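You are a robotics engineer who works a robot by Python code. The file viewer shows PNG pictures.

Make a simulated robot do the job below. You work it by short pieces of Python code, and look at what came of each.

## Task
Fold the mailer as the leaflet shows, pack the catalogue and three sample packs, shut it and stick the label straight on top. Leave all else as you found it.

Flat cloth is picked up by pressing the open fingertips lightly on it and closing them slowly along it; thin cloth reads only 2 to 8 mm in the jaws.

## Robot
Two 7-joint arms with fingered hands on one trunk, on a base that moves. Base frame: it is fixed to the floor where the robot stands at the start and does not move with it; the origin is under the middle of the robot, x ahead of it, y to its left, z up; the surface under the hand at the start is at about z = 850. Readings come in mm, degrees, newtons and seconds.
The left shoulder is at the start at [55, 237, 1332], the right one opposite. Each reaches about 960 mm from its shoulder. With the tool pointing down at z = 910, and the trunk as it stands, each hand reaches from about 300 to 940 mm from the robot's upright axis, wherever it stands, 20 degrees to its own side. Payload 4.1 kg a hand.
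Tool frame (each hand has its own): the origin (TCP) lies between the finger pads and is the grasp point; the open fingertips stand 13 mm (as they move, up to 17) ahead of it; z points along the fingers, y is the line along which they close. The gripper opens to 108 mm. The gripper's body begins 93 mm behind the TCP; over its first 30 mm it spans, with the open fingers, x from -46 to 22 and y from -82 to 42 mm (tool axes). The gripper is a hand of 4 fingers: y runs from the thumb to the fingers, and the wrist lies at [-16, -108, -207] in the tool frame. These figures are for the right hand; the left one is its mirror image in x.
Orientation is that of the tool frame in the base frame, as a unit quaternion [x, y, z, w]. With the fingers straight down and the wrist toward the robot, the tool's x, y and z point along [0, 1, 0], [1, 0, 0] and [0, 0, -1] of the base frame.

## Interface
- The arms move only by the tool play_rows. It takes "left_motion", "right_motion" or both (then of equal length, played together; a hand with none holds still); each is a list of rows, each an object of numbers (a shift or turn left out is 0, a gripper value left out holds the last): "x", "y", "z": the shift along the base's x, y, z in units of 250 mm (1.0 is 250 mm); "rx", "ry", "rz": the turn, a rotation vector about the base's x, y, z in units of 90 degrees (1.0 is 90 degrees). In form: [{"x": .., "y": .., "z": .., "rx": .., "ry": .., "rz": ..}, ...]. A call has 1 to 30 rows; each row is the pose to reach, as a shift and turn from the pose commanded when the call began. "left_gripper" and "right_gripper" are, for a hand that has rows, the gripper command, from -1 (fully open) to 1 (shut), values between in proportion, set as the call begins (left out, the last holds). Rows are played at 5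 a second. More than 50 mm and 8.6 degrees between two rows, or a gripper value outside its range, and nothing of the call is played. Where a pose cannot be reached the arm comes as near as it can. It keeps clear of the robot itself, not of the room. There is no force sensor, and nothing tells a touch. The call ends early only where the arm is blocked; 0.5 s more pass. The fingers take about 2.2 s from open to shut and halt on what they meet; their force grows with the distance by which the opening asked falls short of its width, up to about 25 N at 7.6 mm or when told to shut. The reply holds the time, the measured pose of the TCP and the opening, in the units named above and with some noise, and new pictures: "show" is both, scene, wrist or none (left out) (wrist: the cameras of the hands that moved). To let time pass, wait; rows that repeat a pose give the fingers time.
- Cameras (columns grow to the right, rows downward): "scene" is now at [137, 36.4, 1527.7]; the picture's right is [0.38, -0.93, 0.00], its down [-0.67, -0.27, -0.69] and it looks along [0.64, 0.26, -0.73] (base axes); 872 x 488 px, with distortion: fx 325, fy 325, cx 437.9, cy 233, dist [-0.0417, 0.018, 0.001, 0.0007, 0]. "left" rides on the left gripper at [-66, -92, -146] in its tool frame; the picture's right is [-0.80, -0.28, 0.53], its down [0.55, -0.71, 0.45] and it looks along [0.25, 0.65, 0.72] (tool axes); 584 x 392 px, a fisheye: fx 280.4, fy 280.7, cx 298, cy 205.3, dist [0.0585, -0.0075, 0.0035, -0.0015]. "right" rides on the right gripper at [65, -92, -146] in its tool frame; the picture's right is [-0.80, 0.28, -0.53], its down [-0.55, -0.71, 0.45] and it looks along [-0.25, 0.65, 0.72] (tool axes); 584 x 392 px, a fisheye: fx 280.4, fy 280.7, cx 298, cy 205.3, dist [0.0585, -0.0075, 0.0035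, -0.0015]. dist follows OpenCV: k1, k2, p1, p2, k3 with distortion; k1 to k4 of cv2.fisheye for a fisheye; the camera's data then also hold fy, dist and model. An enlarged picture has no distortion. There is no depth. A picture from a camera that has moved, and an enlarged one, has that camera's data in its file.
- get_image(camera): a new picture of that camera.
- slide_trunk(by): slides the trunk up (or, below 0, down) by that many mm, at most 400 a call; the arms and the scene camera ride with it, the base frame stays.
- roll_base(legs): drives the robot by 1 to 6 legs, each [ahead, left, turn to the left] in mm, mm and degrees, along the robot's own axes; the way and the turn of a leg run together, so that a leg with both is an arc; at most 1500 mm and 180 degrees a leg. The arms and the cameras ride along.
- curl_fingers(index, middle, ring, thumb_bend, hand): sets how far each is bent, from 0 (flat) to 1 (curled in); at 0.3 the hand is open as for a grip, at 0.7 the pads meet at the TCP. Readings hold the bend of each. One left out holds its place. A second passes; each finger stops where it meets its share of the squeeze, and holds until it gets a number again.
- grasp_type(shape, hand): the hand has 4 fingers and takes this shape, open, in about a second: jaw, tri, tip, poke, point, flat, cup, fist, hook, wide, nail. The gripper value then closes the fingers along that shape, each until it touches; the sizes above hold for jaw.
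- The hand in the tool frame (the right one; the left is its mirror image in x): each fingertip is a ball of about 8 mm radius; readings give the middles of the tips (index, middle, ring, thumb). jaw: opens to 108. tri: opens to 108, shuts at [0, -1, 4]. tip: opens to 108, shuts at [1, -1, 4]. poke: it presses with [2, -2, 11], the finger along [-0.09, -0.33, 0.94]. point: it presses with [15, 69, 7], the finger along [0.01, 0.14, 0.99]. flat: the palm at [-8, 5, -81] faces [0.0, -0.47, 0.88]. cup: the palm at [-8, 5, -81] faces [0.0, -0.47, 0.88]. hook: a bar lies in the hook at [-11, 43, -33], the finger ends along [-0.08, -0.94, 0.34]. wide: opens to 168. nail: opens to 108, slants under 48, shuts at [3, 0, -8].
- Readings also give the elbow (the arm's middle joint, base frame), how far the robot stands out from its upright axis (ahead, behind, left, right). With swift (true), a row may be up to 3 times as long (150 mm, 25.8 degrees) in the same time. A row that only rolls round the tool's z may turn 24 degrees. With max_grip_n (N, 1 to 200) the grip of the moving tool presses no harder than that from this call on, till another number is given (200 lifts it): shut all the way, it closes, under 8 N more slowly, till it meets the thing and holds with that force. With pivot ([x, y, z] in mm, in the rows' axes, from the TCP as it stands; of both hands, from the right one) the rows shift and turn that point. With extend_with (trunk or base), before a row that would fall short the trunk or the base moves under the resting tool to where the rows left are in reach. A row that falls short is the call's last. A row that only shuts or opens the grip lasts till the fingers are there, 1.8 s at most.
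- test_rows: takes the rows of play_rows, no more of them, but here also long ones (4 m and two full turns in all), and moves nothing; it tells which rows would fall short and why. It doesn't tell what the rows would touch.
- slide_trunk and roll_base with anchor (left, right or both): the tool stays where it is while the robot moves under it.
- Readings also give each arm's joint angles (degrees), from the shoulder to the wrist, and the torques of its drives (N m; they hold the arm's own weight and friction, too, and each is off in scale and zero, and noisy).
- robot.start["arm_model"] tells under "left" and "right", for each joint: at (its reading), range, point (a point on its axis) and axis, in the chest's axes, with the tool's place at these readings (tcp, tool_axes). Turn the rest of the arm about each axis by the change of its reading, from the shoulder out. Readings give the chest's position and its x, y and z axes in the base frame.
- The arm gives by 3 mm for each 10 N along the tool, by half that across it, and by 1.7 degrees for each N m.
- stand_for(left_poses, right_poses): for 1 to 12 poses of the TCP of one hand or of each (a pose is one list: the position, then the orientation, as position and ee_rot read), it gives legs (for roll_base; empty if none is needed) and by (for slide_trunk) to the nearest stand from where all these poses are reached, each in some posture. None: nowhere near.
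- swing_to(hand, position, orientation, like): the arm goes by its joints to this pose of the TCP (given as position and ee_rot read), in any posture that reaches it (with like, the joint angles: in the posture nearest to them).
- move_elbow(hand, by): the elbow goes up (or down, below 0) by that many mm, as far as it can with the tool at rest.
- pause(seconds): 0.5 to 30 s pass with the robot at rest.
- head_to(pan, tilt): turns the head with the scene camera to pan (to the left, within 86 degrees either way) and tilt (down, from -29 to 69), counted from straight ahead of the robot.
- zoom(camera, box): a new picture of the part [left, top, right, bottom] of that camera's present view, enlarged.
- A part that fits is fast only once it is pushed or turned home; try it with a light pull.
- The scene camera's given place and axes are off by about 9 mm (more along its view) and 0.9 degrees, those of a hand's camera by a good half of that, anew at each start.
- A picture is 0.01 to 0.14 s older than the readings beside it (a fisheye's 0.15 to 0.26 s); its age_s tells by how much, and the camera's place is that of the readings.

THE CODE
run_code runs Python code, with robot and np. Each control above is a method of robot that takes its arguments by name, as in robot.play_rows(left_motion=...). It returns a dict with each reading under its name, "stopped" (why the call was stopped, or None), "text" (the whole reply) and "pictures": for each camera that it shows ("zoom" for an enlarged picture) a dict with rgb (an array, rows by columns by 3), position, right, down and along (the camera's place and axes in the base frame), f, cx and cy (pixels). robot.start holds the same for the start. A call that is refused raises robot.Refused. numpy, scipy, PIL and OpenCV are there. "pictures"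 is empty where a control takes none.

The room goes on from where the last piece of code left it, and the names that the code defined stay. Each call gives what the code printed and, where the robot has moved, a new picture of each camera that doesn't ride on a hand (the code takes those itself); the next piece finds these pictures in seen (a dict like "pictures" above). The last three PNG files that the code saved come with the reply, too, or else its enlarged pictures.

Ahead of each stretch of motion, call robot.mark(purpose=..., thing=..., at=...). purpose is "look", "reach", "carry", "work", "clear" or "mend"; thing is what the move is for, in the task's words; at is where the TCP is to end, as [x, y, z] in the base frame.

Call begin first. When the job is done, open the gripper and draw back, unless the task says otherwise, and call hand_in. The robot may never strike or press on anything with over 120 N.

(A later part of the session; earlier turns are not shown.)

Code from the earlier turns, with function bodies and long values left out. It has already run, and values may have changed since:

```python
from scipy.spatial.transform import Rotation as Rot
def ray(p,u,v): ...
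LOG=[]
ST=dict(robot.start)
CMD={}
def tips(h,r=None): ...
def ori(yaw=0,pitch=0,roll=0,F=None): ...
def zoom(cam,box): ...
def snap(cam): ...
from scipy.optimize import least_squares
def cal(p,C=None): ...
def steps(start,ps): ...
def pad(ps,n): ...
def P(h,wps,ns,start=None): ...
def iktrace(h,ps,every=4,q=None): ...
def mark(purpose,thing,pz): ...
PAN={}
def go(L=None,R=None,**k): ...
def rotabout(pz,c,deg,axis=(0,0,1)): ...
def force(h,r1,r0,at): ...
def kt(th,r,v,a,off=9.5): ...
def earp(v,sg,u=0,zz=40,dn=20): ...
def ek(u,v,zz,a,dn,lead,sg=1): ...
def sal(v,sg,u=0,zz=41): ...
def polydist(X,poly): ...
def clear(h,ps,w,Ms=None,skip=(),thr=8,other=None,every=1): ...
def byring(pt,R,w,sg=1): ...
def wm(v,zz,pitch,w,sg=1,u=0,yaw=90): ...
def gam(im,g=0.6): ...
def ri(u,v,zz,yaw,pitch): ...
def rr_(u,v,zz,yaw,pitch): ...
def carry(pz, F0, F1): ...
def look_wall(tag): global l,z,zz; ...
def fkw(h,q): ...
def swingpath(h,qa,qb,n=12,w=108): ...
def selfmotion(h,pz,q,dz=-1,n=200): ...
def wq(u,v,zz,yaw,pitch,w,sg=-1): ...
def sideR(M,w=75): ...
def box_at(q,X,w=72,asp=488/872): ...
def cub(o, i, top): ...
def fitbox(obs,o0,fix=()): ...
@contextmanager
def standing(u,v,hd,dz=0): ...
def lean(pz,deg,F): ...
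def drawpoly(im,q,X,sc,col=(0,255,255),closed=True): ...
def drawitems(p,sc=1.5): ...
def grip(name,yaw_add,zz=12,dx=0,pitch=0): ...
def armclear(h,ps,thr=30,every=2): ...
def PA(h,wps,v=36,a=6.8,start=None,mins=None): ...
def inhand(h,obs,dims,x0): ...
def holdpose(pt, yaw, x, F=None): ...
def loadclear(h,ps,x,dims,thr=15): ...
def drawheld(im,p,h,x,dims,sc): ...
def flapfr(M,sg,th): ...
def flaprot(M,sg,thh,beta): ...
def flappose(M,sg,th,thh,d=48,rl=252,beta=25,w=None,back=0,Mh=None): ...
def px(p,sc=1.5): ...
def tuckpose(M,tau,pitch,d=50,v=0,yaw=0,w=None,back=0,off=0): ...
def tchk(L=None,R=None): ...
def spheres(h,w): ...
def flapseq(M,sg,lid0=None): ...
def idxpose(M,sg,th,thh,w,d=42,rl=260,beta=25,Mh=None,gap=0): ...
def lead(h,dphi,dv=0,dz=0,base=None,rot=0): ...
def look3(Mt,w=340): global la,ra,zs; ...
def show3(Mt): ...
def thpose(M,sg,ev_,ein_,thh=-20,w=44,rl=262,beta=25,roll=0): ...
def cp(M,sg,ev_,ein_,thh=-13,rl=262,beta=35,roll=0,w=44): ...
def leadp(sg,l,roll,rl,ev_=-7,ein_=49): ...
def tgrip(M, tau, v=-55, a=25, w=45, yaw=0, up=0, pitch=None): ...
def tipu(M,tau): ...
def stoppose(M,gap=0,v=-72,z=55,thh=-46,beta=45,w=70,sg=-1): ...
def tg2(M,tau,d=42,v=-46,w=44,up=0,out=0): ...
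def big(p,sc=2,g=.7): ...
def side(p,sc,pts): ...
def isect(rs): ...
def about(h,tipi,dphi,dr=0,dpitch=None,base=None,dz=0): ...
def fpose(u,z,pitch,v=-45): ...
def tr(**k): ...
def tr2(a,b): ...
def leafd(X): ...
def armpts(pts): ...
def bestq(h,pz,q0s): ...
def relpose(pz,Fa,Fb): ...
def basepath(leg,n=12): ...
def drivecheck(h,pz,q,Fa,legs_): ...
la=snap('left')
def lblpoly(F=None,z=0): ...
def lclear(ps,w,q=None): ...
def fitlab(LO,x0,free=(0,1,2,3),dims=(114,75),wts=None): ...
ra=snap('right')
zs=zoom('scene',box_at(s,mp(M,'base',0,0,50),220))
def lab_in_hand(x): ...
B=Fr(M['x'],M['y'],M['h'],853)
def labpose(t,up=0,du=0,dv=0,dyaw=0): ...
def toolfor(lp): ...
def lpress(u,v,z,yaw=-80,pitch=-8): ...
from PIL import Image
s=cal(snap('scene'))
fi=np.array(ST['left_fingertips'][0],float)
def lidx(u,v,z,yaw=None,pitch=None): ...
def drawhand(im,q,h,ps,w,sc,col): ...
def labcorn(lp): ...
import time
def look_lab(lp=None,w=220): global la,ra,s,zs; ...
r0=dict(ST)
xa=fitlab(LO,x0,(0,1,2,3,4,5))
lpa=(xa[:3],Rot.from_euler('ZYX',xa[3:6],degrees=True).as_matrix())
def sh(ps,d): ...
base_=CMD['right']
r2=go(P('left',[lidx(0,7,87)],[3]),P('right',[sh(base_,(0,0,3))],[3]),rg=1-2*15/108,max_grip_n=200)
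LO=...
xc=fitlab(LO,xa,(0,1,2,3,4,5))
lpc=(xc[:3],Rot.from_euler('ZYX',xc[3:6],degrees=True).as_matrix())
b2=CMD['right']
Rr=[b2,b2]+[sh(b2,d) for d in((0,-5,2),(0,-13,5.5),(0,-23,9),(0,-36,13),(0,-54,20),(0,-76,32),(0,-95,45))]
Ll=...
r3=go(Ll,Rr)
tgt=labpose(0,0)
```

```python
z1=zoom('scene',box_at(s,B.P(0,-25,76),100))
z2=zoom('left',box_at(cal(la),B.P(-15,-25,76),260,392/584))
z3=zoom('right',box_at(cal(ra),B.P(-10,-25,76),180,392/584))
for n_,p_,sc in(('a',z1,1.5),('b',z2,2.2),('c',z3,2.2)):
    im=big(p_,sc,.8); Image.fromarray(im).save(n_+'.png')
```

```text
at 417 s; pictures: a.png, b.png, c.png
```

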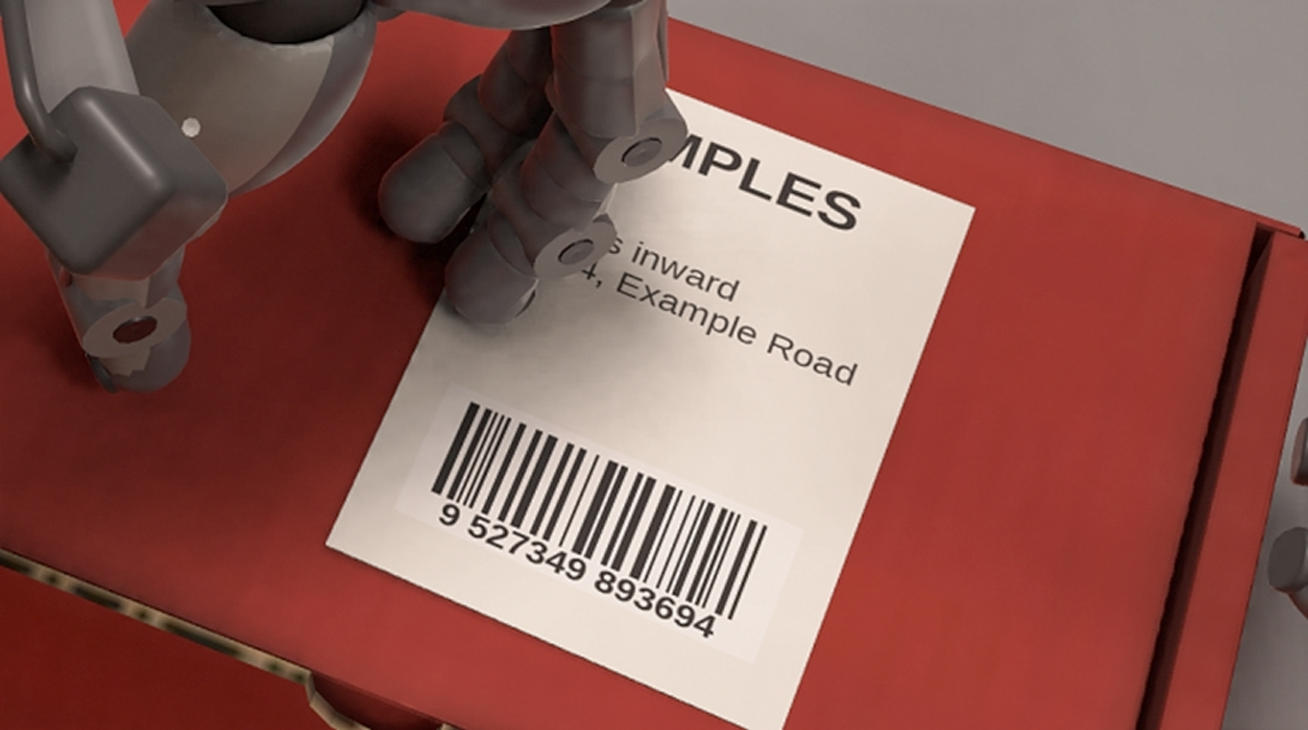

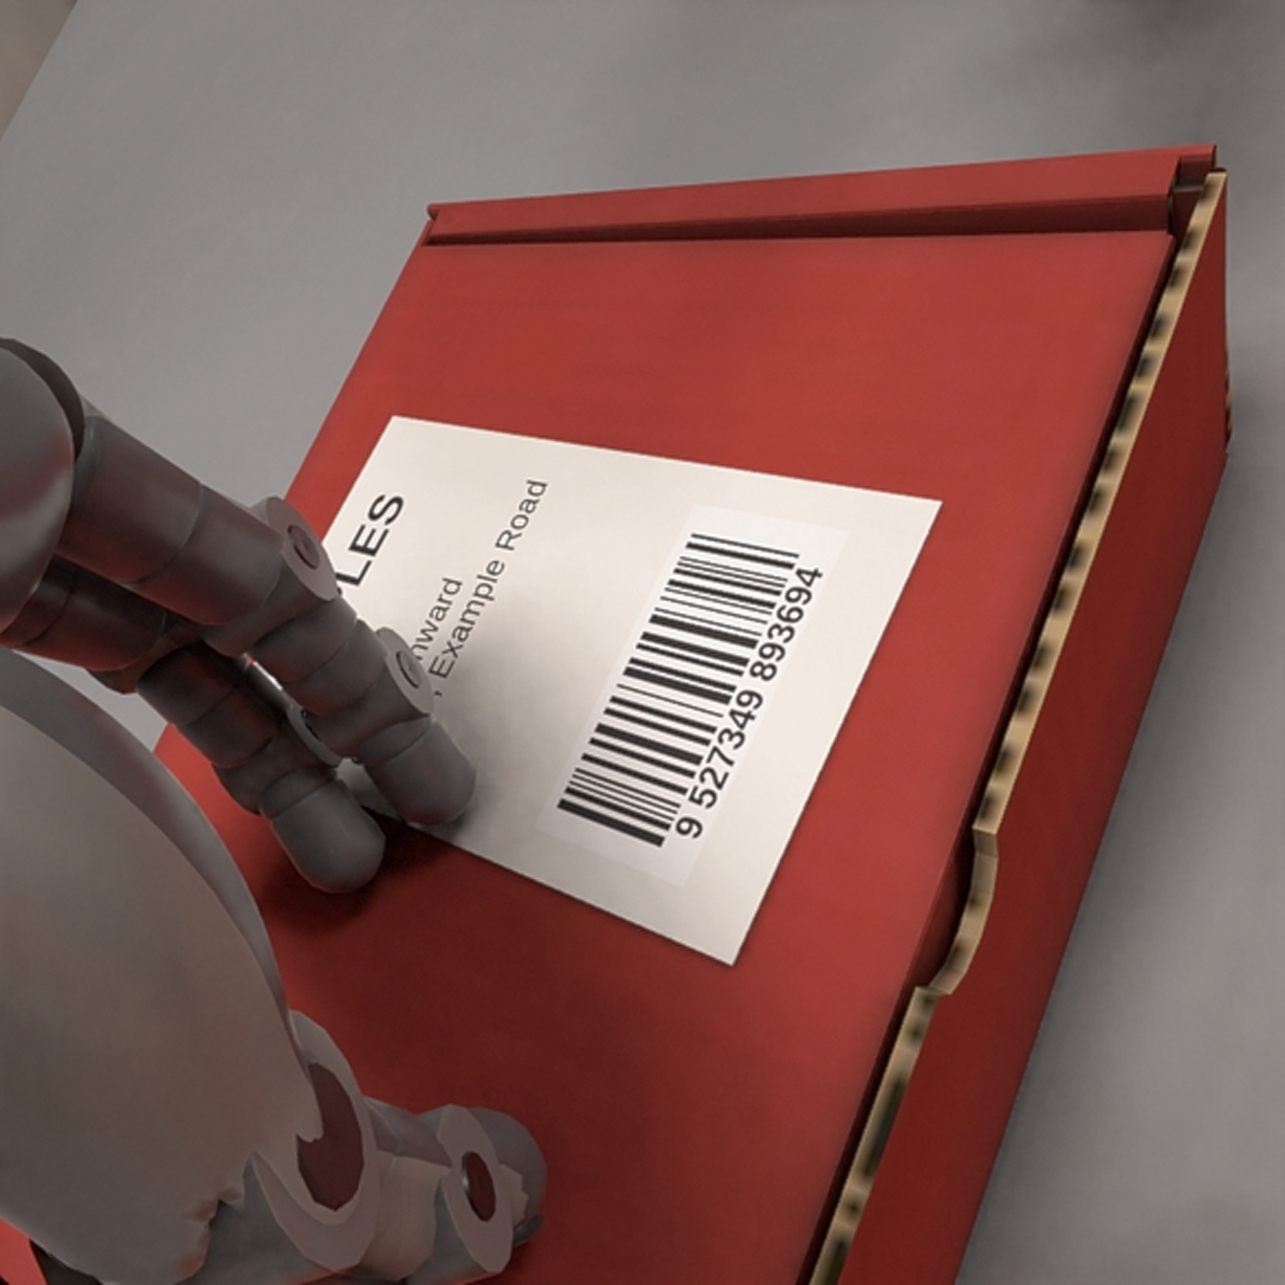

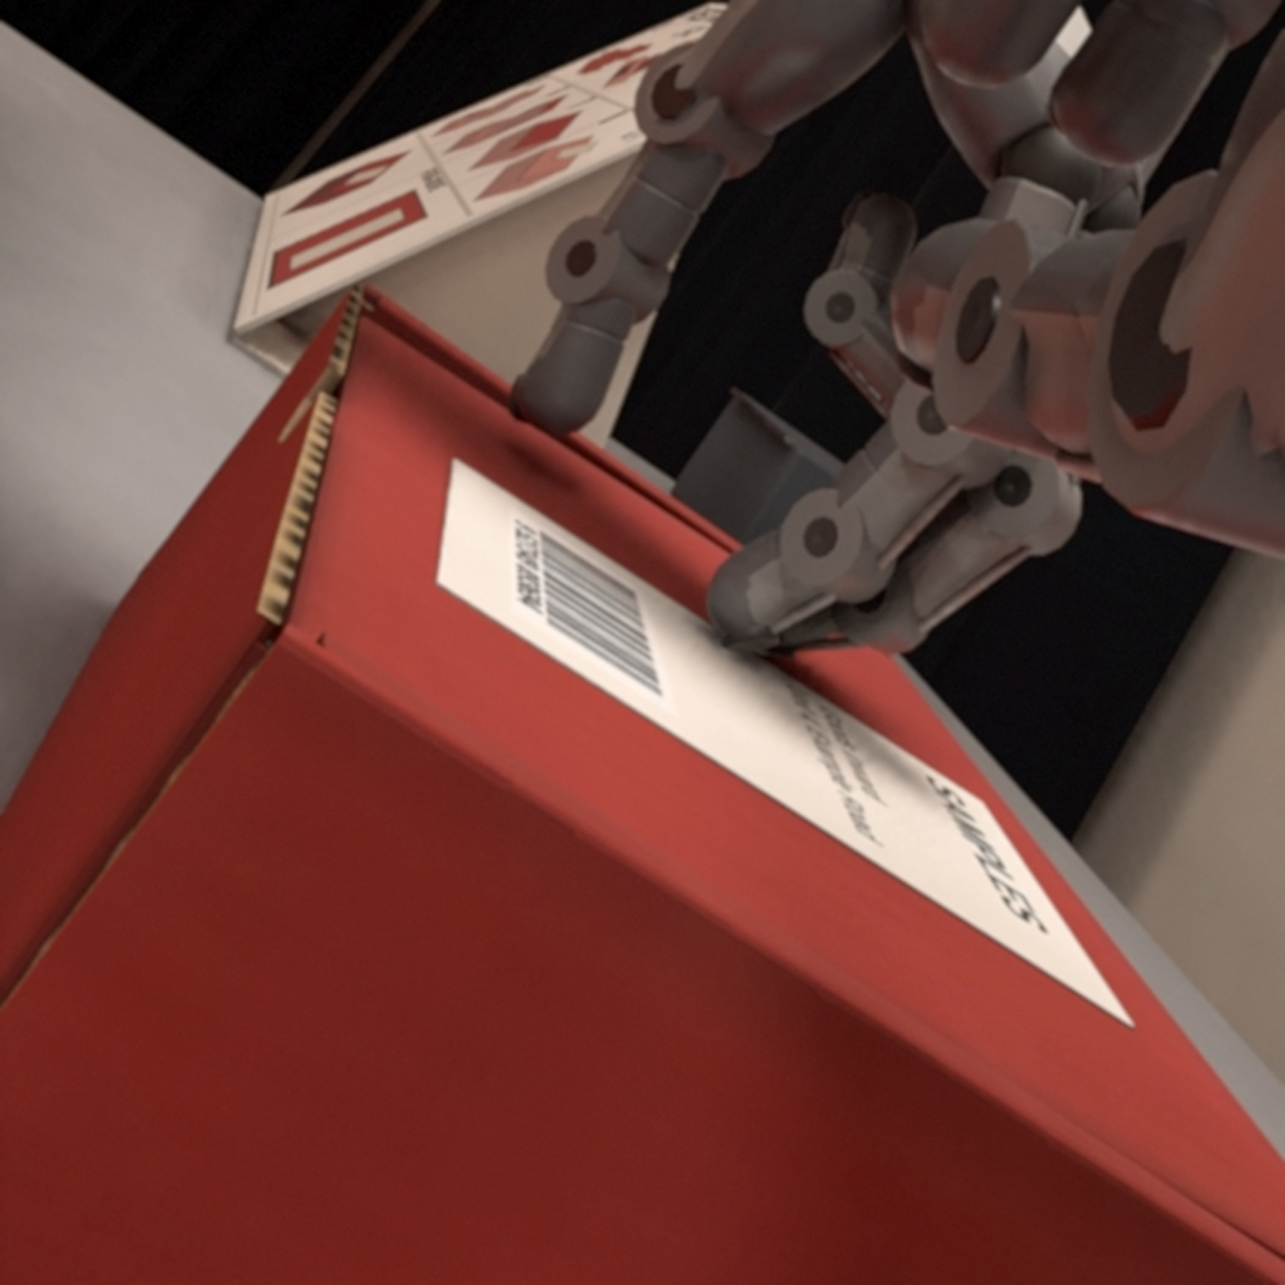

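```python
c1,c2,c3=cal(z1),cal(z2),cal(z3)
LO=[(c1,1.5,(-1,1),(326,544)),(c1,1.5,(1,-1),(975,208)),(cal(zs),1.5,(-1,-1),(817,614)),
(c2,2.2,(-1,1),(733,965)),(c2,2.2,(1,-1),(393,416)),(c2,2.2,(-1,-1),(942,501)),
(c3,2.2,(-1,1),(454,459)),(c3,2.2,(1,1),(984,800)),(c3,2.2,(1,-1),(1135,1026)),(c3,2.2,(-1,-1),(438,582))]
x0=np.r_[tgt[0],Rot.from_matrix(tgt[1]).as_euler('ZYX',degrees=True),114,75]
xd=fitlab(LO,x0,(0,1,2,3,4,5)); print(B.inv(xd[:3]).round(1),xd[3:6].round(2))
lpd=(xd[:3],Rot.from_euler('ZYX',xd[3:6],degrees=True).as_matrix()); print(B.inv(labcorn(lpd)).round(1))
def onpl(q,pp,sc,lp,off=0):
    o,d=ray(q,*px(pp,sc)); n=lp[1][:,2]; return o+d*((lp[0]+n*off-o)@n)/(d@n)
def edge(q,sc,a,b,name):
    A,B_=B.inv(onpl(q,a,sc,lpd)),B.inv(onpl(q,b,sc,lpd)); d=B_-A; print(name,A.round(1),B_.round(1),'ang',round((np.degrees(np.arctan2(d[1],d[0]))+45)%90-45,2))
edge(c2,2.2,(1168,234),(425,245),'L lid right edge'); edge(c2,2.2,(942,501),(393,416),'L label right edge')
edge(c2,2.2,(1168,240),(810,1240),'L lid front edge'); edge(c2,2.2,(942,501),(733,965),'L label front edge')
edge(c1,1.5,(1135,729),(1255,225),'S lid right edge'); edge(c1,1.5,(783,729),(975,208),'S label right edge')
edge(c1,1.5,(670,18),(1250,212),'S lid rear edge'); edge(c1,1.5,(668,89),(975,208),'S label rear edge')
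```

```text
[ 0.6  0.3  0.1 -0.1  0.1  0.6  0.4  0.3 -0.6  0.4  0.7  0.6  1.1  0.1
  0.3  0.4 -0.4 -0.4  0.5 -0. ]
[  0.2 -25.3  77.2] [ 2.07 -1.77  0.91]
[[-54.9  15.   76. ]
 [ 58.9   9.3  79.5]
 [ 55.2 -65.6  78.3]
 [-58.6 -60.   74.8]]
L lid right edge [ -74.7 -109.7   73.6] [  70.9 -110.1   78.2] ang -0.16
L label right edge [-57.8 -60.5  74.8] [ 54.8 -66.1  78.3] ang -2.88
L lid front edge [ -75.  -108.6   73.6] [-76.   42.7  75.7] ang 0.36
L label front edge [-57.8 -60.5  74.8] [-54.4  14.8  76. ] ang -2.54
S lid right edge [ -32.1 -110.2   74.9] [  71.8 -109.8   78.2] ang 0.21
S label right edge [-55.6 -60.1  74.9] [ 55.  -65.5  78.3] ang -2.79
S lid rear edge [72.6 -6.9 79.7] [  74.2 -108.5   78.3] ang 0.88
S label rear edge [ 57.3 -10.7  79.2] [ 55.  -65.5  78.3] ang -2.32
at 417 s; pictures: none, as the robot has not moved
```

```python
print([ (j['range']) for j in robot.start['arm_model']['left']['joints']] if 'joints' in robot.start['arm_model']['left'] else robot.start['arm_model']['left'].keys())
for w in(44,70,82,90):
    nm,A=spheres('left',w); print(w,{n:A[i,:3].round(1).tolist() for i,n in enumerate(nm) if n in('idxT','idxD','midT','midD','thT','thI','rngT')})
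print(ST['left_fingertips'])
# fingertip readings logged at wide openings in tri
seenw={}
for kw,r_ in LOG:
    for h in('left','right'):
        w=r_.get(h+'_gripper_width'); b=r_.get(h+'_bend')
        if w and 66<w<100 and b[2]>0.85: seenw[(h,round(w))]=(r_[h+'_fingertips'],b)
for k,v in sorted(seenw.items()): print(k,v)
```

```text
dict_keys(['at', 'range', 'point', 'axis', 'slides', 'tcp', 'tool_axes'])
44 {'idxT': [-9.0, 30.0, 4.0], 'idxD': [-9.0, 36.9, -10.0], 'midT': [10.0, 30.0, 4.0], 'midD': [10.0, 36.9, -10.0], 'rngT': [27.0, -7.0, -59.0], 'thT': [2.5, -30.0, 2.5], 'thI': [4.0, -34.7, -19.0]}
70 {'idxT': [-9.0, 43.0, 4.0], 'idxD': [-9.0, 46.3, -10.0], 'midT': [10.0, 43.0, 4.0], 'midD': [10.0, 46.3, -10.0], 'rngT': [27.0, -7.0, -59.0], 'thT': [3.8, -43.0, 2.5], 'thI': [4.0, -44.0, -19.0]}
82 {'idxT': [-9.0, 49.0, 4.0], 'idxD': [-9.0, 50.3, -10.0], 'midT': [10.0, 49.0, 4.0], 'midD': [10.0, 50.3, -10.0], 'rngT': [27.0, -7.0, -59.0], 'thT': [4.8, -49.0, 2.5], 'thI': [4.0, -48.7, -19.0]}
90 {'idxT': [-9.0, 53.0, 4.0], 'idxD': [-9.0, 53.0, -10.0], 'midT': [10.0, 53.0, 4.0], 'midD': [10.0, 53.0, -10.0], 'rngT': [27.0, -7.0, -59.0], 'thT': [5.5, -53.0, 2.5], 'thI': [4.0, -51.9, -19.0]}
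[[-9.4, 31.4, 3.3], [10.0, 30.1, 5.2], [27.5, -7.8, -59.8], [3.6, -31.1, 2.1]]
('left', 100) ([[-9.8, 60.3, 3.7], [8.6, 61.4, 4.7], [27.4, -6.8, -58.3], [6.2, -57.2, 2.0]], [0.31, 0.3, 0.95, 0.36])
('right', 70) ([[9.0, 43.5, 3.6], [-9.1, 41.9, 3.9], [-27.0, -8.2, -60.3], [-5.3, -43.1, 3.5]], [0.43, 0.44, 0.95, 0.44])
('right', 71) ([[11.0, 43.3, 4.6], [-9.1, 41.9, 3.9], [-27.0, -8.2, -60.3], [-5.3, -43.1, 3.5]], [0.44, 0.44, 0.95, 0.43])
('right', 72) ([[9.5, 42.6, 4.9], [-9.1, 41.9, 3.9], [-27.0, -8.2, -60.3], [-5.3, -43.1, 3.5]], [0.44, 0.44, 0.95, 0.43])
('right', 74) ([[9.0, 45.1, 3.7], [-9.1, 44.9, 3.9], [-27.5, -8.2, -59.9], [-4.7, -45.7, 3.0]], [0.42, 0.42, 0.95, 0.43])
('right', 97) ([[9.1, 45.8, 7.3], [-8.5, 56.6, 4.8], [-27.1, -5.7, -70.3], [-7.2, -60.7, 1.2]], [0.4, 0.34, 1.0, 0.35])
('right', 98) ([[10.2, 52.8, 6.3], [-10.3, 50.4, 3.7], [-27.1, -5.7, -70.3], [-6.3, -55.5, 2.4]], [0.34, 0.38, 1.0, 0.34])
('right', 99) ([[10.0, 52.1, 5.6], [-9.4, 50.6, 4.1], [-27.1, -5.7, -70.3], [-6.3, -55.5, 2.4]], [0.34, 0.38, 1.0, 0.33])
('right', 100) ([[9.5, 45.0, 7.1], [-8.5, 55.1, 5.1], [-27.1, -5.7, -70.3], [-7.0, -60.7, 2.1]], [0.4, 0.35, 1.0, 0.33])
at 417 s; pictures: none, as the robot has not moved
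```

```python
T3=np.array([[-9.3,49,4],[9.3,49,4.7],[4.8,-49,2.6]])
def tripod(lp,h,yaw=-20,du=0,dv=0,dyaw=0):
    # tips at height h above the label plane
    def f(x):
        R=ori(yaw,x[0],x[1]); d=(T3@R.T)@lp[1][:,2]; return d[1:]-d[0]
    x=least_squares(f,[0,0]).x; R=Rot.from_euler('z',dyaw,degrees=True).as_matrix()@ori(yaw,x[0],x[1])
    c=(T3[:2].mean(0)+T3[2])/2
    return (lp[0]+lp[1][:,2]*h+B.R@[du,dv,0]-R@c,R)
tp=tripod(lpd,6.5); print(B.inv(tp[0]+T3@tp[1].T).round(1),((tp[0]+T3@tp[1].T-lpd[0])@lpd[1]).round(1))
up1=lidx(0,7.5,94)
Lp=[up1]+PA('left',[tripod(lpd,24),tripod(lpd,12),tp],start=up1,mins=[4,1,1])
iktrace('left',Lp,2); print(robot.start['arm_model']['left']['range'])
th=np.array(ST['right_fingertips'][3],float)
Rt=Rot.from_rotvec(-np.radians(16)*B.R[:,0]).as_matrix()@CMD['right'][1]
def rthumb(u,v,z): return (B.P(u,v,z)-Rt@th,Rt)
rp=rthumb(-28,-96,83)
nm,A=spheres('right',15); X=B.inv(rp[0]+A[:,:3]@rp[1].T)
print({n:X[i].round(0).tolist() for i,n in enumerate(nm) if n in('idxT','midT','thT','thI','thM','wrist','cam')})
Rp=PA('right',[rthumb(-30,-100,102),rp],mins=[3,3])
iktrace('right',Rp,2)
clear('left',Lp,82,thr=6,other=(pad(Rp,len(Lp)),15)); clear('right',Rp,15,thr=6)
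clear('left',[tp],82,thr=40,other=([rp],15),skip=list(PAN))
print(len(Lp),len(Rp))
```

```text
[[ 42.  -53.2  84.6]
 [ 48.3 -35.7  85.1]
 [-45.2  -6.3  82.5]] [[ 43.3 -25.7   6.5]
 [ 48.9  -7.9   6.5]
 [-46.1  16.8   6.5]]
1 [ 64.  48. -90. 120.  31. -54.  65.] 0.0 elb [-194.  400.  394.] wr [-86.  87. 313.]
3 [ 62.  39. -88. 118.  21. -69.  79.] 0.0 elb [-179.  357.  356.] wr [-107.   28.  308.]
5 [ 61.  37. -89. 116.  19. -71.  82.] 0.0 elb [-178.  345.  343.] wr [-110.   16.  295.]
6 [ 60.  37. -89. 116.  18. -71.  82.] 0.0 elb [-179.  345.  339.] wr [-110.   16.  289.]
[[-66.0, 170.0], [-23.0, 147.0], [-147.0, 147.0], [2.0, 144.0], [-164.0, 164.0], [-115.0, 115.0], [-172.0, 172.0]]
{'idxT': [-41.0, -77.0, 105.0], 'midT': [-22.0, -75.0, 107.0], 'thT': [-27.0, -97.0, 83.0], 'thI': [-23.0, -119.0, 90.0], 'thM': [-22.0, -149.0, 108.0], 'wrist': [1.0, -315.0, 148.0], 'cam': [-86.0, -277.0, 116.0]}
1 [ 36.  51. -70.  88.  -5.  50.  47.] 0.0 elb [-242. -541.  279.] wr [  -4. -332.  165.]
3 [ 37.  49. -72.  86.  -7.  48.  48.] 0.0 elb [-232. -530.  278.] wr [   0. -317.  159.]
5 [ 37.  48. -73.  84.  -7.  48.  47.] 0.0 elb [-232. -525.  272.] wr [   1. -315.  148.]
   left lid 5:thT+5 6:thT+0
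   right lid 4:thT+4 5:thT+0
   right oR 5:thI+4
   right sR 5:thI+2
   right iR 5:thI+4
   left hand 0:palm+34
7 6
at 417 s; pictures: none, as the robot has not moved
```

```python
Rt=Rot.from_rotvec(-np.radians(23)*B.R[:,0]).as_matrix()@CMD['right'][1]
rp=rthumb(-28,-97,80.5)
tp=tripod(lpd,4.0)
Rp=P('right',[rthumb(-32,-108,112),rthumb(-28,-98,94),rp],[3,2,3])
clear('right',Rp,15,thr=6)
mark('work','label',tp)
ra0=go([lidx(0,7.5,88),lidx(0,5,97)],Rp[:2],quiet=True)
Lp=P('left',[tripod(lpd,24),tripod(lpd,11),tp],[4,2,2])
r4=go(Lp,Rp[2:],lg=1-2*82/108)
print(force('left',r4,r0,(0,0,4)),force('right',r4,r3,th))
print('tips in label frame',((tips('left')-lpd[0])@lpd[1]).round(1).tolist(),ST['left_fingertips'])
time.sleep(0.25); look_lab(lpd,w=160)
```

```text
right lid 5:thT+6 6:thT+1 7:thT-2
   right sR 6:thI+5 7:thI+2
   right oR 7:thI+4
   right iR 7:thI+5
   right fR 7:thT+4
left 2 [9.3 0. ]
right 2 [17.4 10.2]
every row is in reach
Traceback (most recent call last):
  File "code252", line 7, in <module>
    ra0=go([lidx(0,7.5,88),lidx(0,5,97)],Rp[:2],quiet=True)
  File "code31", line 11, in go
    assert chk(L,R); return play(L,R,**k)
                            ~~~~^^^^^^^^^
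  File "code12", line 34, in play
    s=steps(CMD[h],PS[h]); assert s[0]<49.9 and s[1]<8.55,(h,s)
                                  ^^^^^^^^^^^^^^^^^^^^^^^
AssertionError: ('right', (np.float64(17.4129279016183), np.float64(10.222201389098334)))
at 417 s; pictures: scene
```

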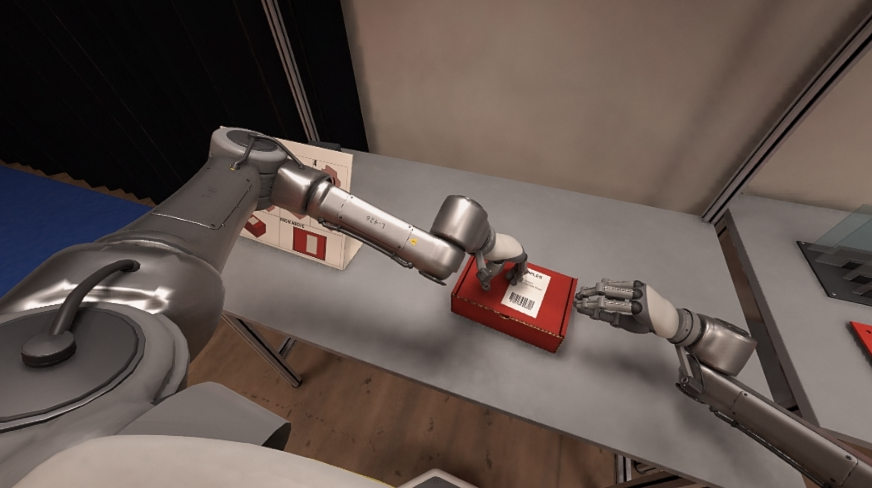

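```python
Rp=P('right',[rthumb(-30,-102,104),rthumb(-28,-98,91),rp],[5,2,3])
print(steps(CMD['right'],Rp))
clear('right',Rp,15,thr=6)
mark('work','label',tp)
ra0=go([lidx(0,7.5,88),lidx(0,5,97)],Rp[:2],quiet=True)
Lp=P('left',[tripod(lpd,24),tripod(lpd,11),tp],[4,2,2])
r4=go(Lp,Rp[2:],lg=1-2*82/108)
print(force('left',r4,r0,(0,0,4)),force('right',r4,r3,th))
print('tips in label frame',((tips('left')-lpd[0])@lpd[1]).round(1).tolist(),ST['left_fingertips'])
time.sleep(0.25); look_lab(lpd,w=160)
```

```text
(np.float64(13.277121931253902), np.float64(6.255979000262482))
   right lid 7:thT+4 8:thT+0 9:thT-2
   right sR 8:thI+5 9:thI+2
   right fR 8:thT+6 9:thT+4
   right oR 9:thI+4
   right iR 9:thI+5
left 2 [9.3 0. ]
right 2 [11.9  5.9]
every row is in reach
left 8 [20.2  7.1]
right 8 [13.3  6.3]
every row is in reach
t 420.1
left tcpB [ -0.4 -27.2  87.9] errB [0.6 0.6 3.4] ang 0.2 w 83.2 q [60.0, 36.3, -88.7, 116.2, 18.1, -71.5, 82.0] elbB [-179.  349.  335.]
   tipsB [[41.8, -53.4, 84.4], [47.8, -33.8, 86.6], [-2.1, -1.3, 148.9], [-44.0, -5.1, 84.0]] bend [0.4, 0.4, 0.95, 0.39]
right tcpB [-31.  -87.1  94.1] errB [-1.   1.1  0.8] ang 0.3 w 15.4 q [40.3, 50.6, -75.4, 87.6, -10.6, 42.8, 52.5] elbB [-220. -531.  294.]
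   tipsB [[-41.9, -74.4, 101.7], [-23.3, -72.8, 102.5], [-2.6, -131.5, 134.4], [-29.6, -95.1, 82.0]] bend [0.65, 0.65, 0.95, 0.64]
(array([ 4.7, -0.4,  5.8]), array([-2.8, -2.7, -4.7,  0.7,  1.5, -0.1, -0. ]), array([ 1.5, -1.7, -0.9,  0. , -0.1, -0.2,  0. ])) (array([-0.7, -3. ,  3.1]), array([ 0.9, -1.9, -1.2, -0.9, -0.3, -0.4, -0. ]), array([ 1.6, -0.5, -0.3, -0.6, -0.1,  0.1,  0.1]))
tips in label frame [[43.2, -25.9, 6.3], [48.3, -6.1, 8.0], [-1.2, 25.0, 71.4], [-44.9, 18.1, 7.9]] [[-10.5, 48.5, 4.9], [10.0, 47.5, 4.0], [27.5, -7.8, -59.8], [5.7, -48.6, 2.2]]
at 420 s; pictures: scene, a.png, b.png, c.png
```

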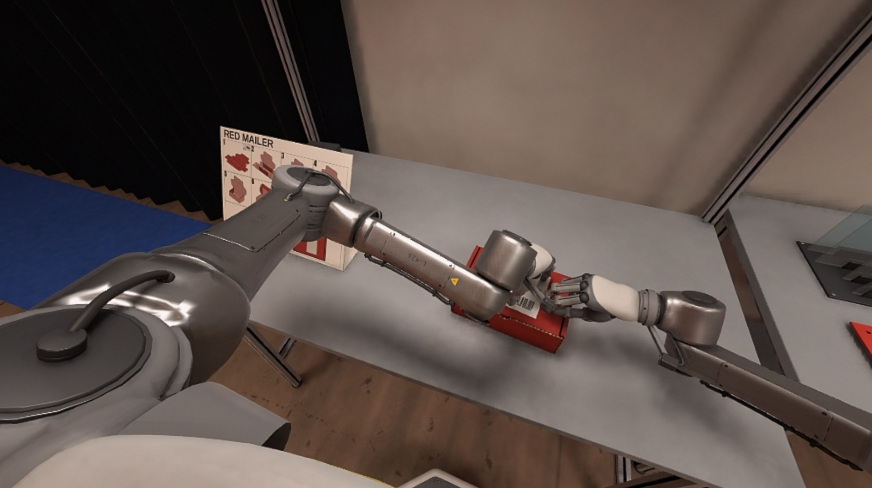

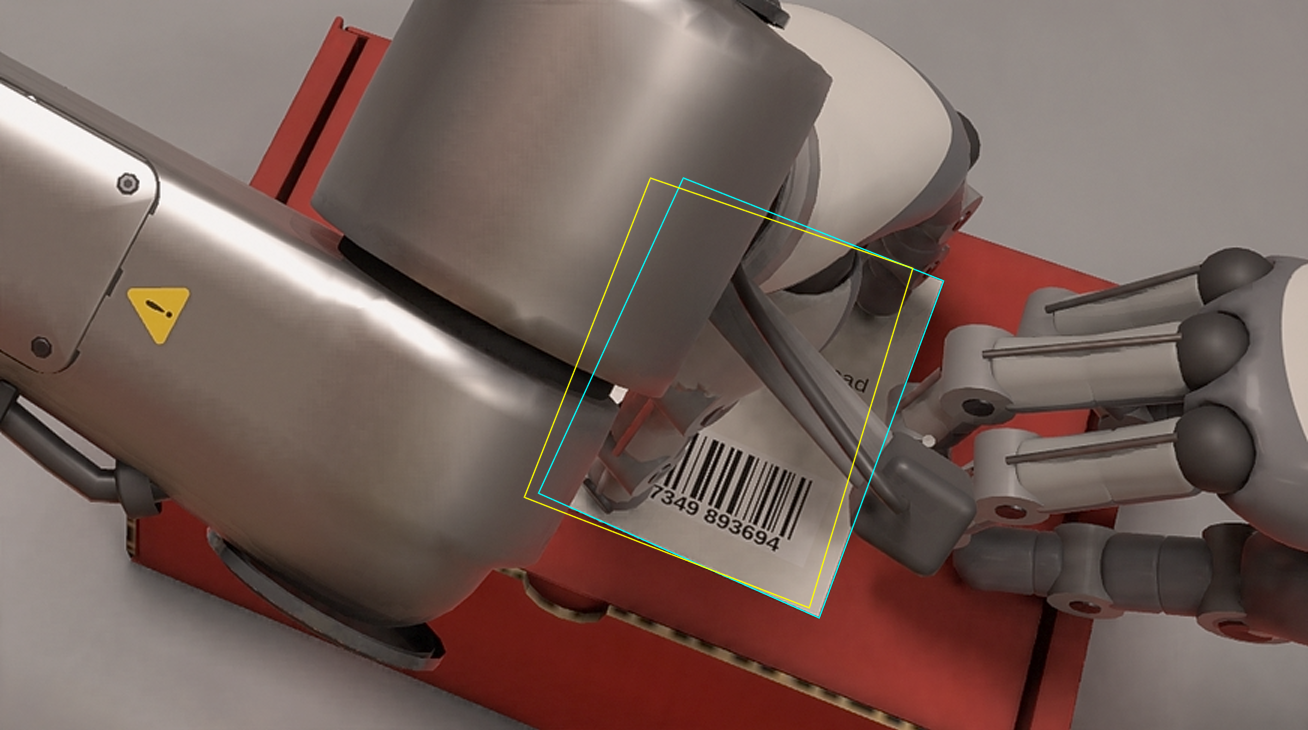

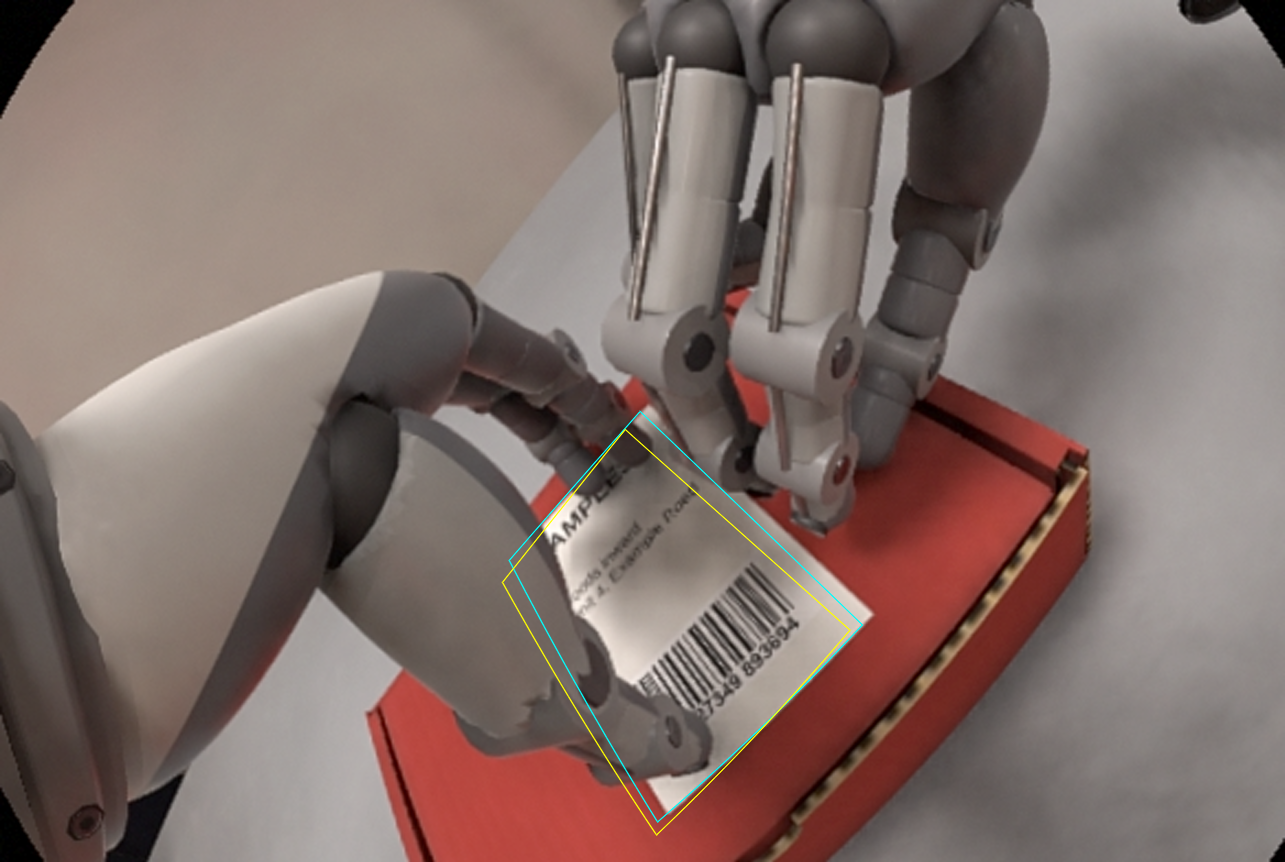

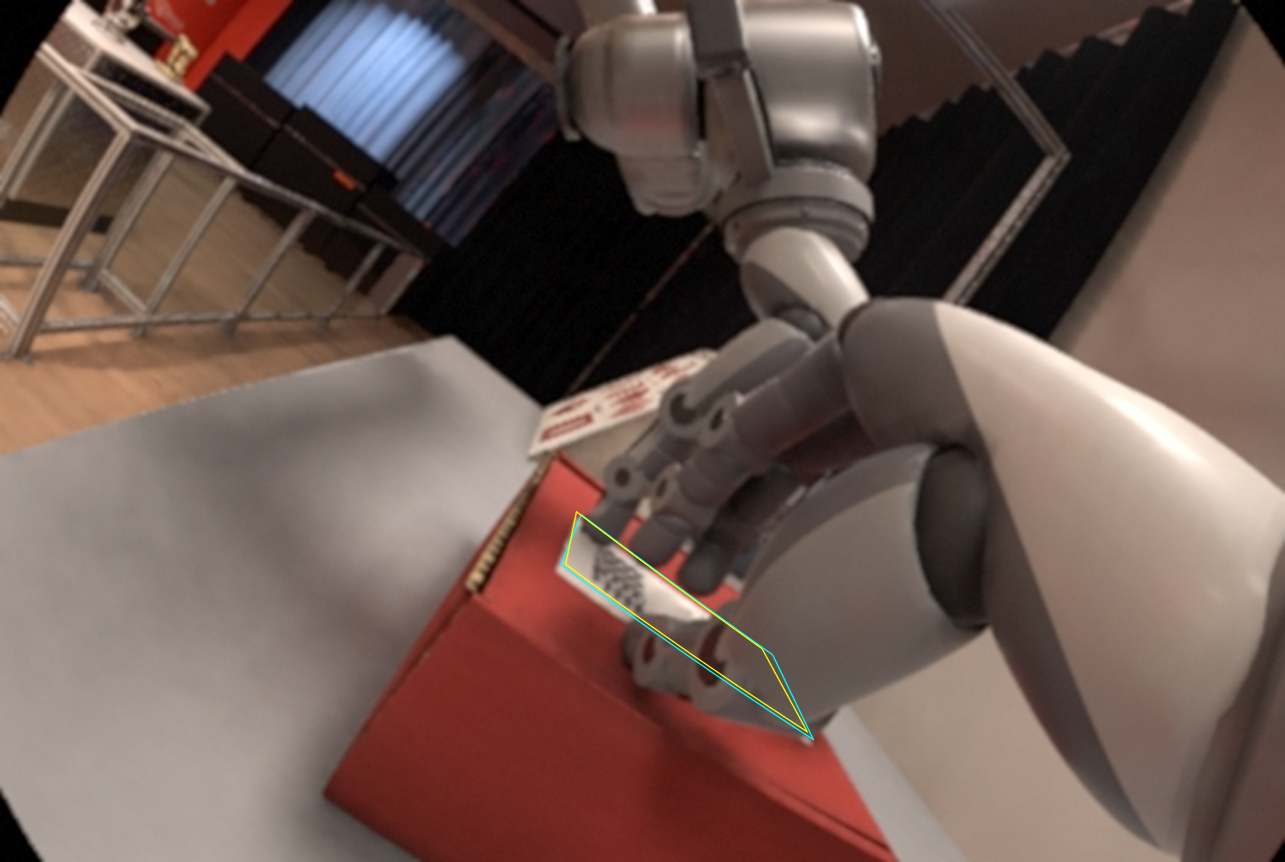

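```python
def zz3():
    global z1,z2,z3,s,la,ra
    s=cal(snap('scene')); la=snap('left'); ra=snap('right')
    z1=zoom('scene',box_at(s,B.P(0,-45,76),110))
    z2=zoom('left',box_at(cal(la),B.P(-25,-35,76),240,392/584))
    z3=zoom('right',box_at(cal(ra),B.P(-25,-30,76),170,392/584))
    for n_,p_,sc in(('a',z1,1.5),('b',z2,2.2),('c',z3,2.2)):
        im=big(p_,sc,.7); Image.fromarray(im).save(n_+'.png')
zz3(); zb=(z1,z2,z3)
```

```text
at 420 s; pictures: a.png, b.png, c.png
```

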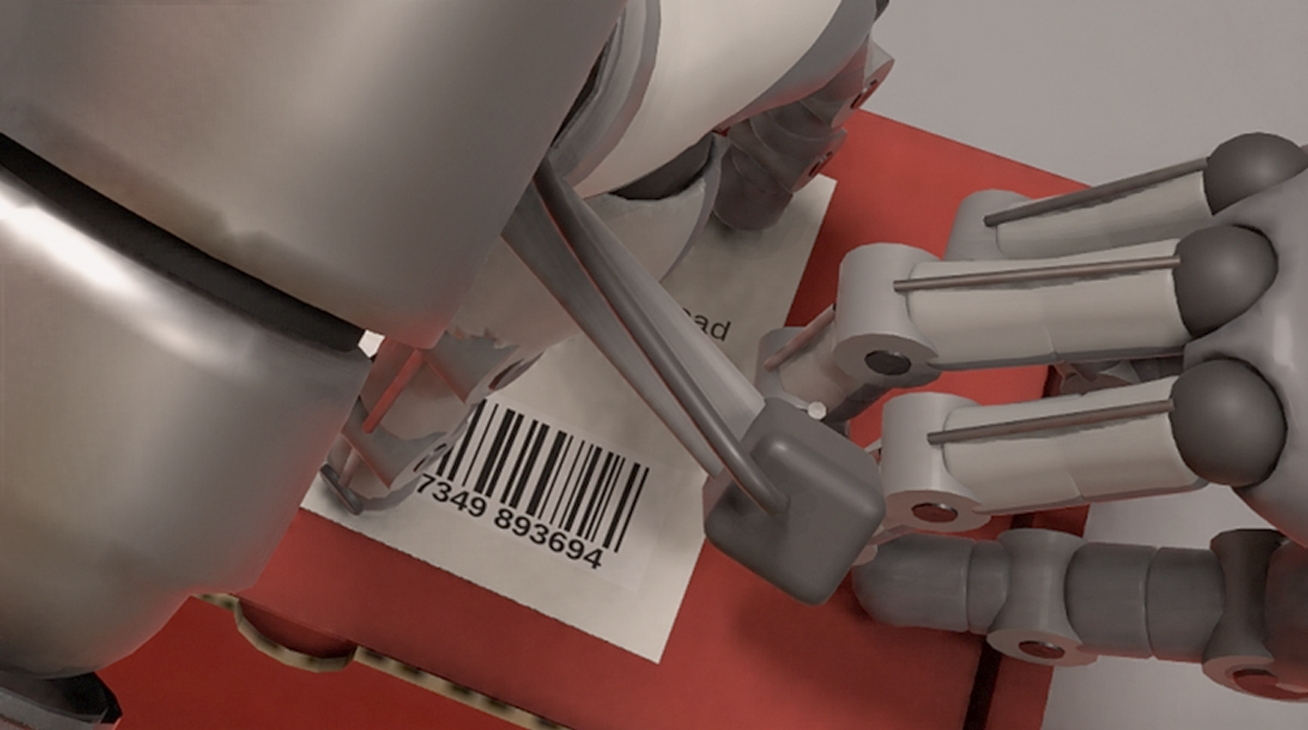

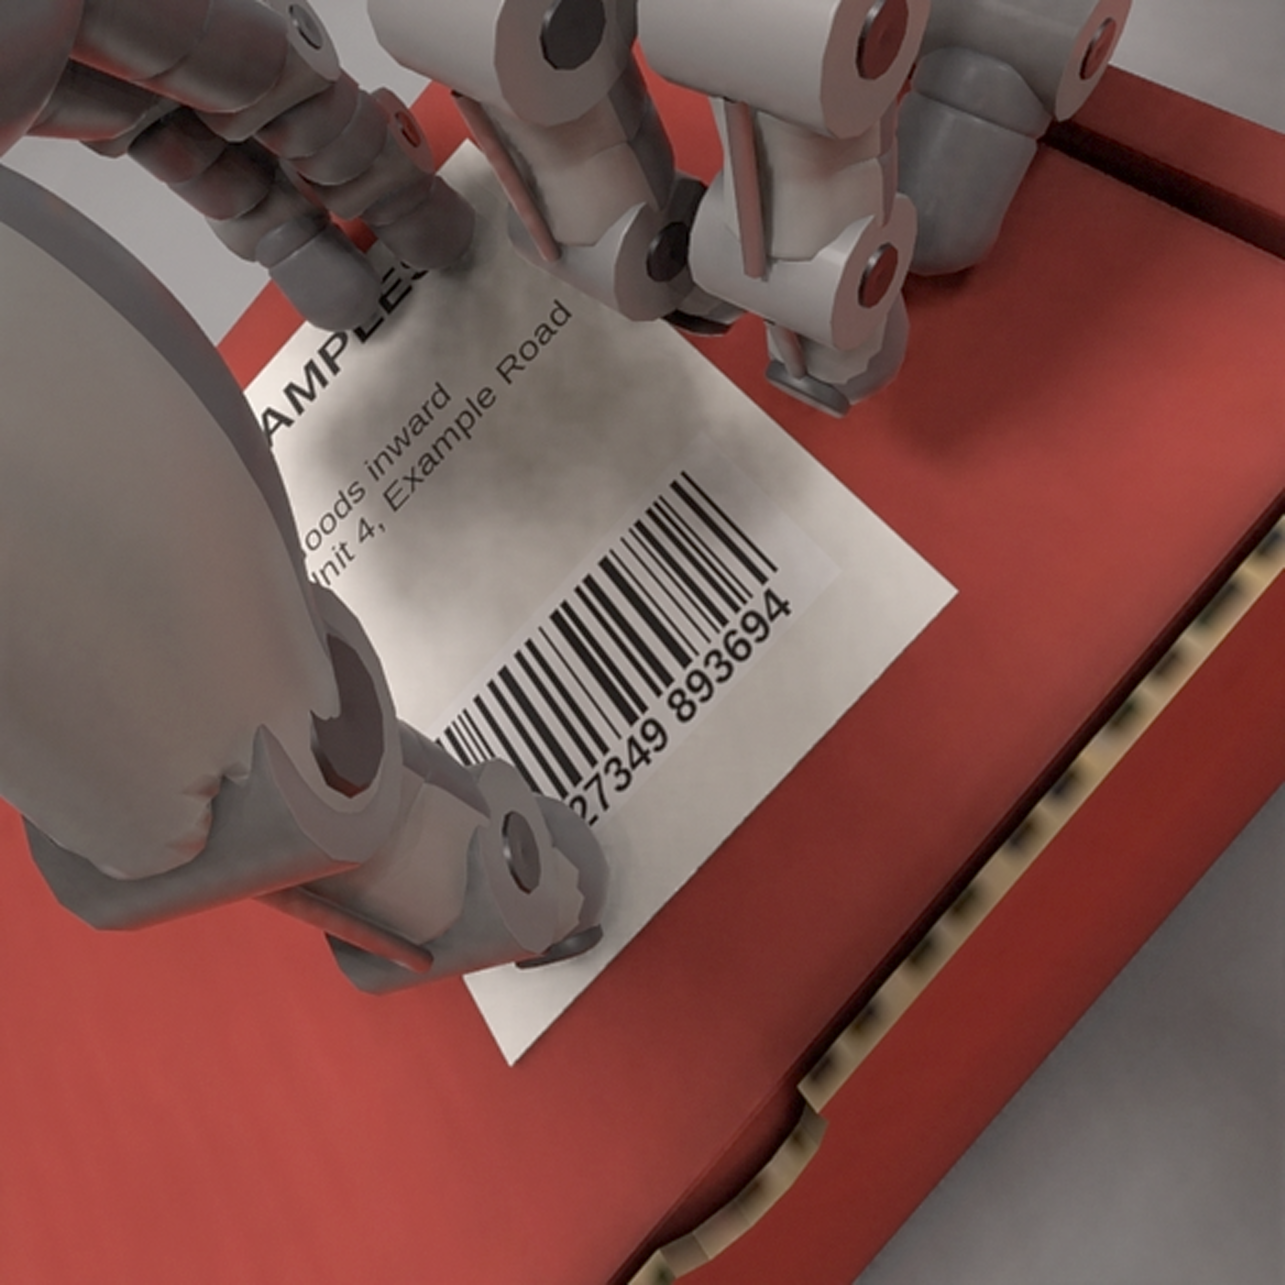

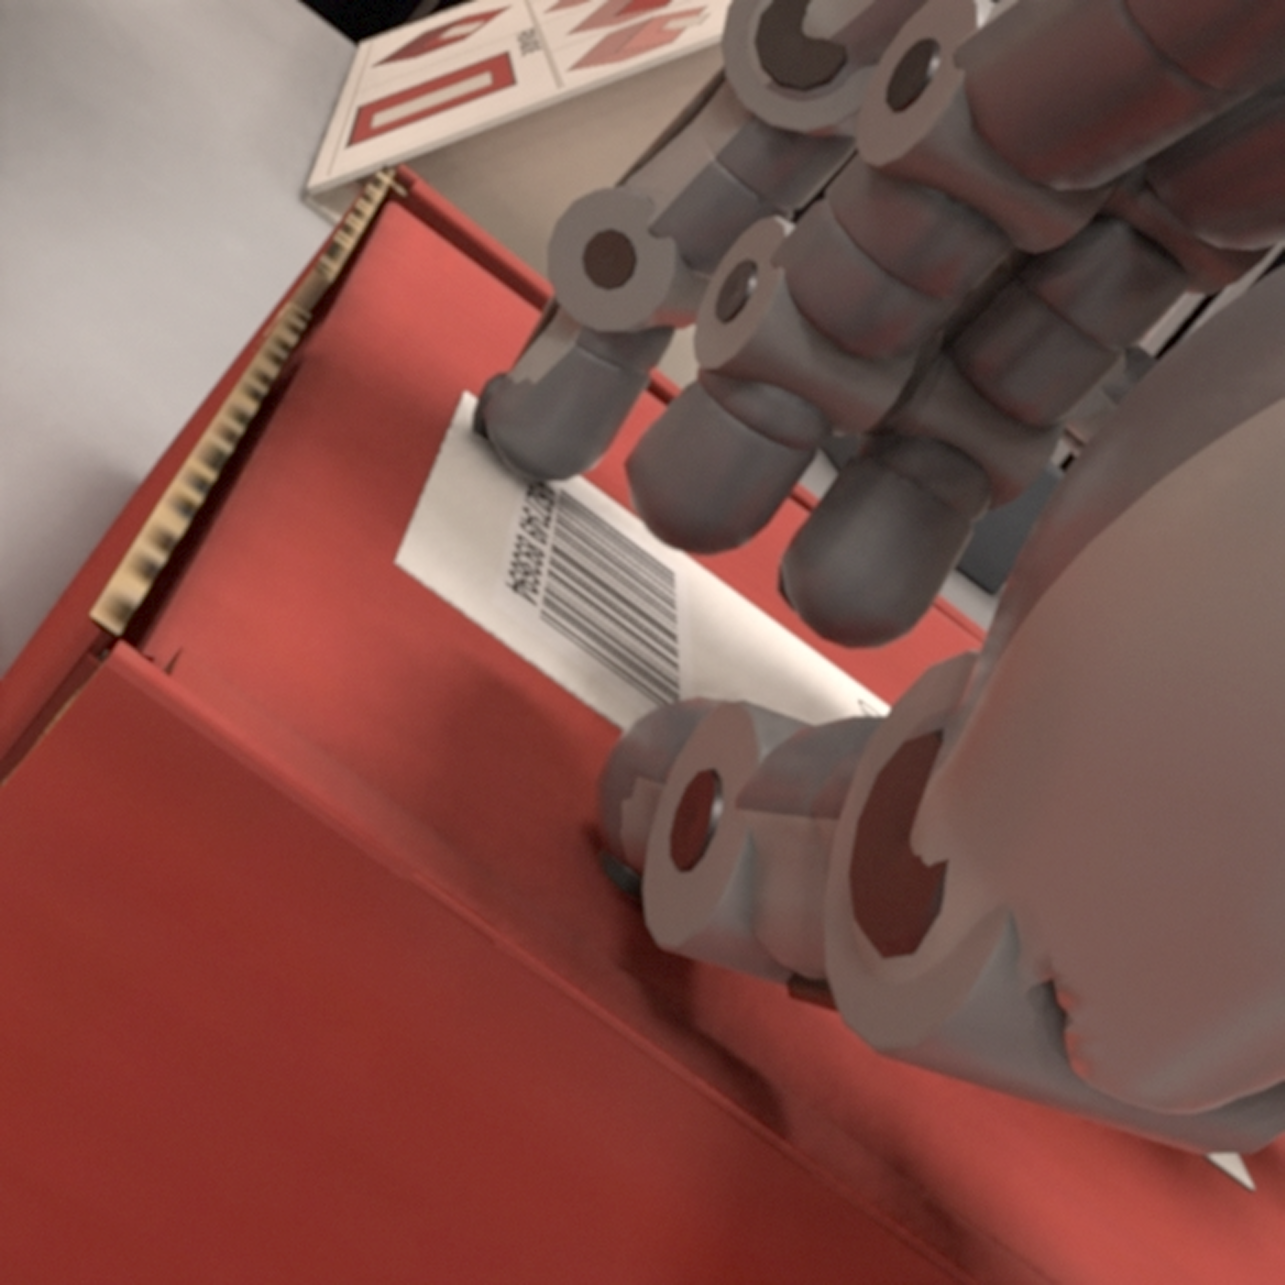

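```python
n0=tripod(lpd,3.3); n1=tripod(lpd,3.3,du=0,dv=6.3,dyaw=2.9)
mark('work','label',n1)
r5=go([n0]+P('left',[n1],[5],start=n0),P('right',[rthumb(-28,-97,77.5)],[2]))
print(force('left',r5,r4,(0,0,4)),force('right',r5,r4,th))
print('tips in label frame',((tips('left')-lpd[0])@lpd[1]).round(1).tolist(),ST['left_fingertips'])
time.sleep(0.25); zz3()
```

```text
left 6 [1.6 0.7]
right 6 [1.6 0. ]
every row is in reach
t 421.8
left tcpB [ -1.7 -23.9  87.7] errB [-0.8 -2.4  3.9] ang 0.3 w 79.5 q [59.9, 36.2, -88.6, 116.5, 18.2, -73.5, 84.1] elbB [-180.  348.  339.]
   tipsB [[42.2, -46.0, 83.8], [46.8, -28.4, 86.3], [-4.1, 1.2, 149.9], [-43.8, -5.8, 83.3]] bend [0.4, 0.4, 0.96, 0.42]
right tcpB [-30.2 -88.2  93.6] errB [-0.3 -0.   3.3] ang 0.5 w 16.8 q [40.4, 50.4, -75.5, 87.3, -10.6, 43.0, 52.4] elbB [-225. -529.  293.]
   tipsB [[-41.2, -75.6, 101.3], [-22.5, -73.9, 102.1], [-1.7, -132.8, 133.7], [-28.6, -96.4, 82.2]] bend [0.65, 0.65, 0.95, 0.63]
(array([-1. , -3.6, -0.4]), array([ 0. ,  1.6, -0.7, -1.2, -0.3, -1. , -0.2]), array([-0. , -0.9, -0.6,  0.1, -0.2, -0.1, -0. ])) (array([-1.4, -0.2,  9.1]), array([-3.9,  1.3, -3.2, -2.2, -0.9, -1.5, -0.2]), array([-0.4,  0.7,  0.1,  0.7, -0. , -0.1,  0. ]))
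tips in label frame [[43.1, -18.5, 5.5], [47.0, -0.7, 7.7], [-3.3, 27.4, 72.4], [-44.7, 17.5, 7.2]] [[-8.3, 48.2, 5.5], [10.0, 47.5, 4.0], [26.9, -7.2, -61.1], [4.6, -45.8, 2.8]]
at 422 s; pictures: scene, a.png, b.png, c.png
```

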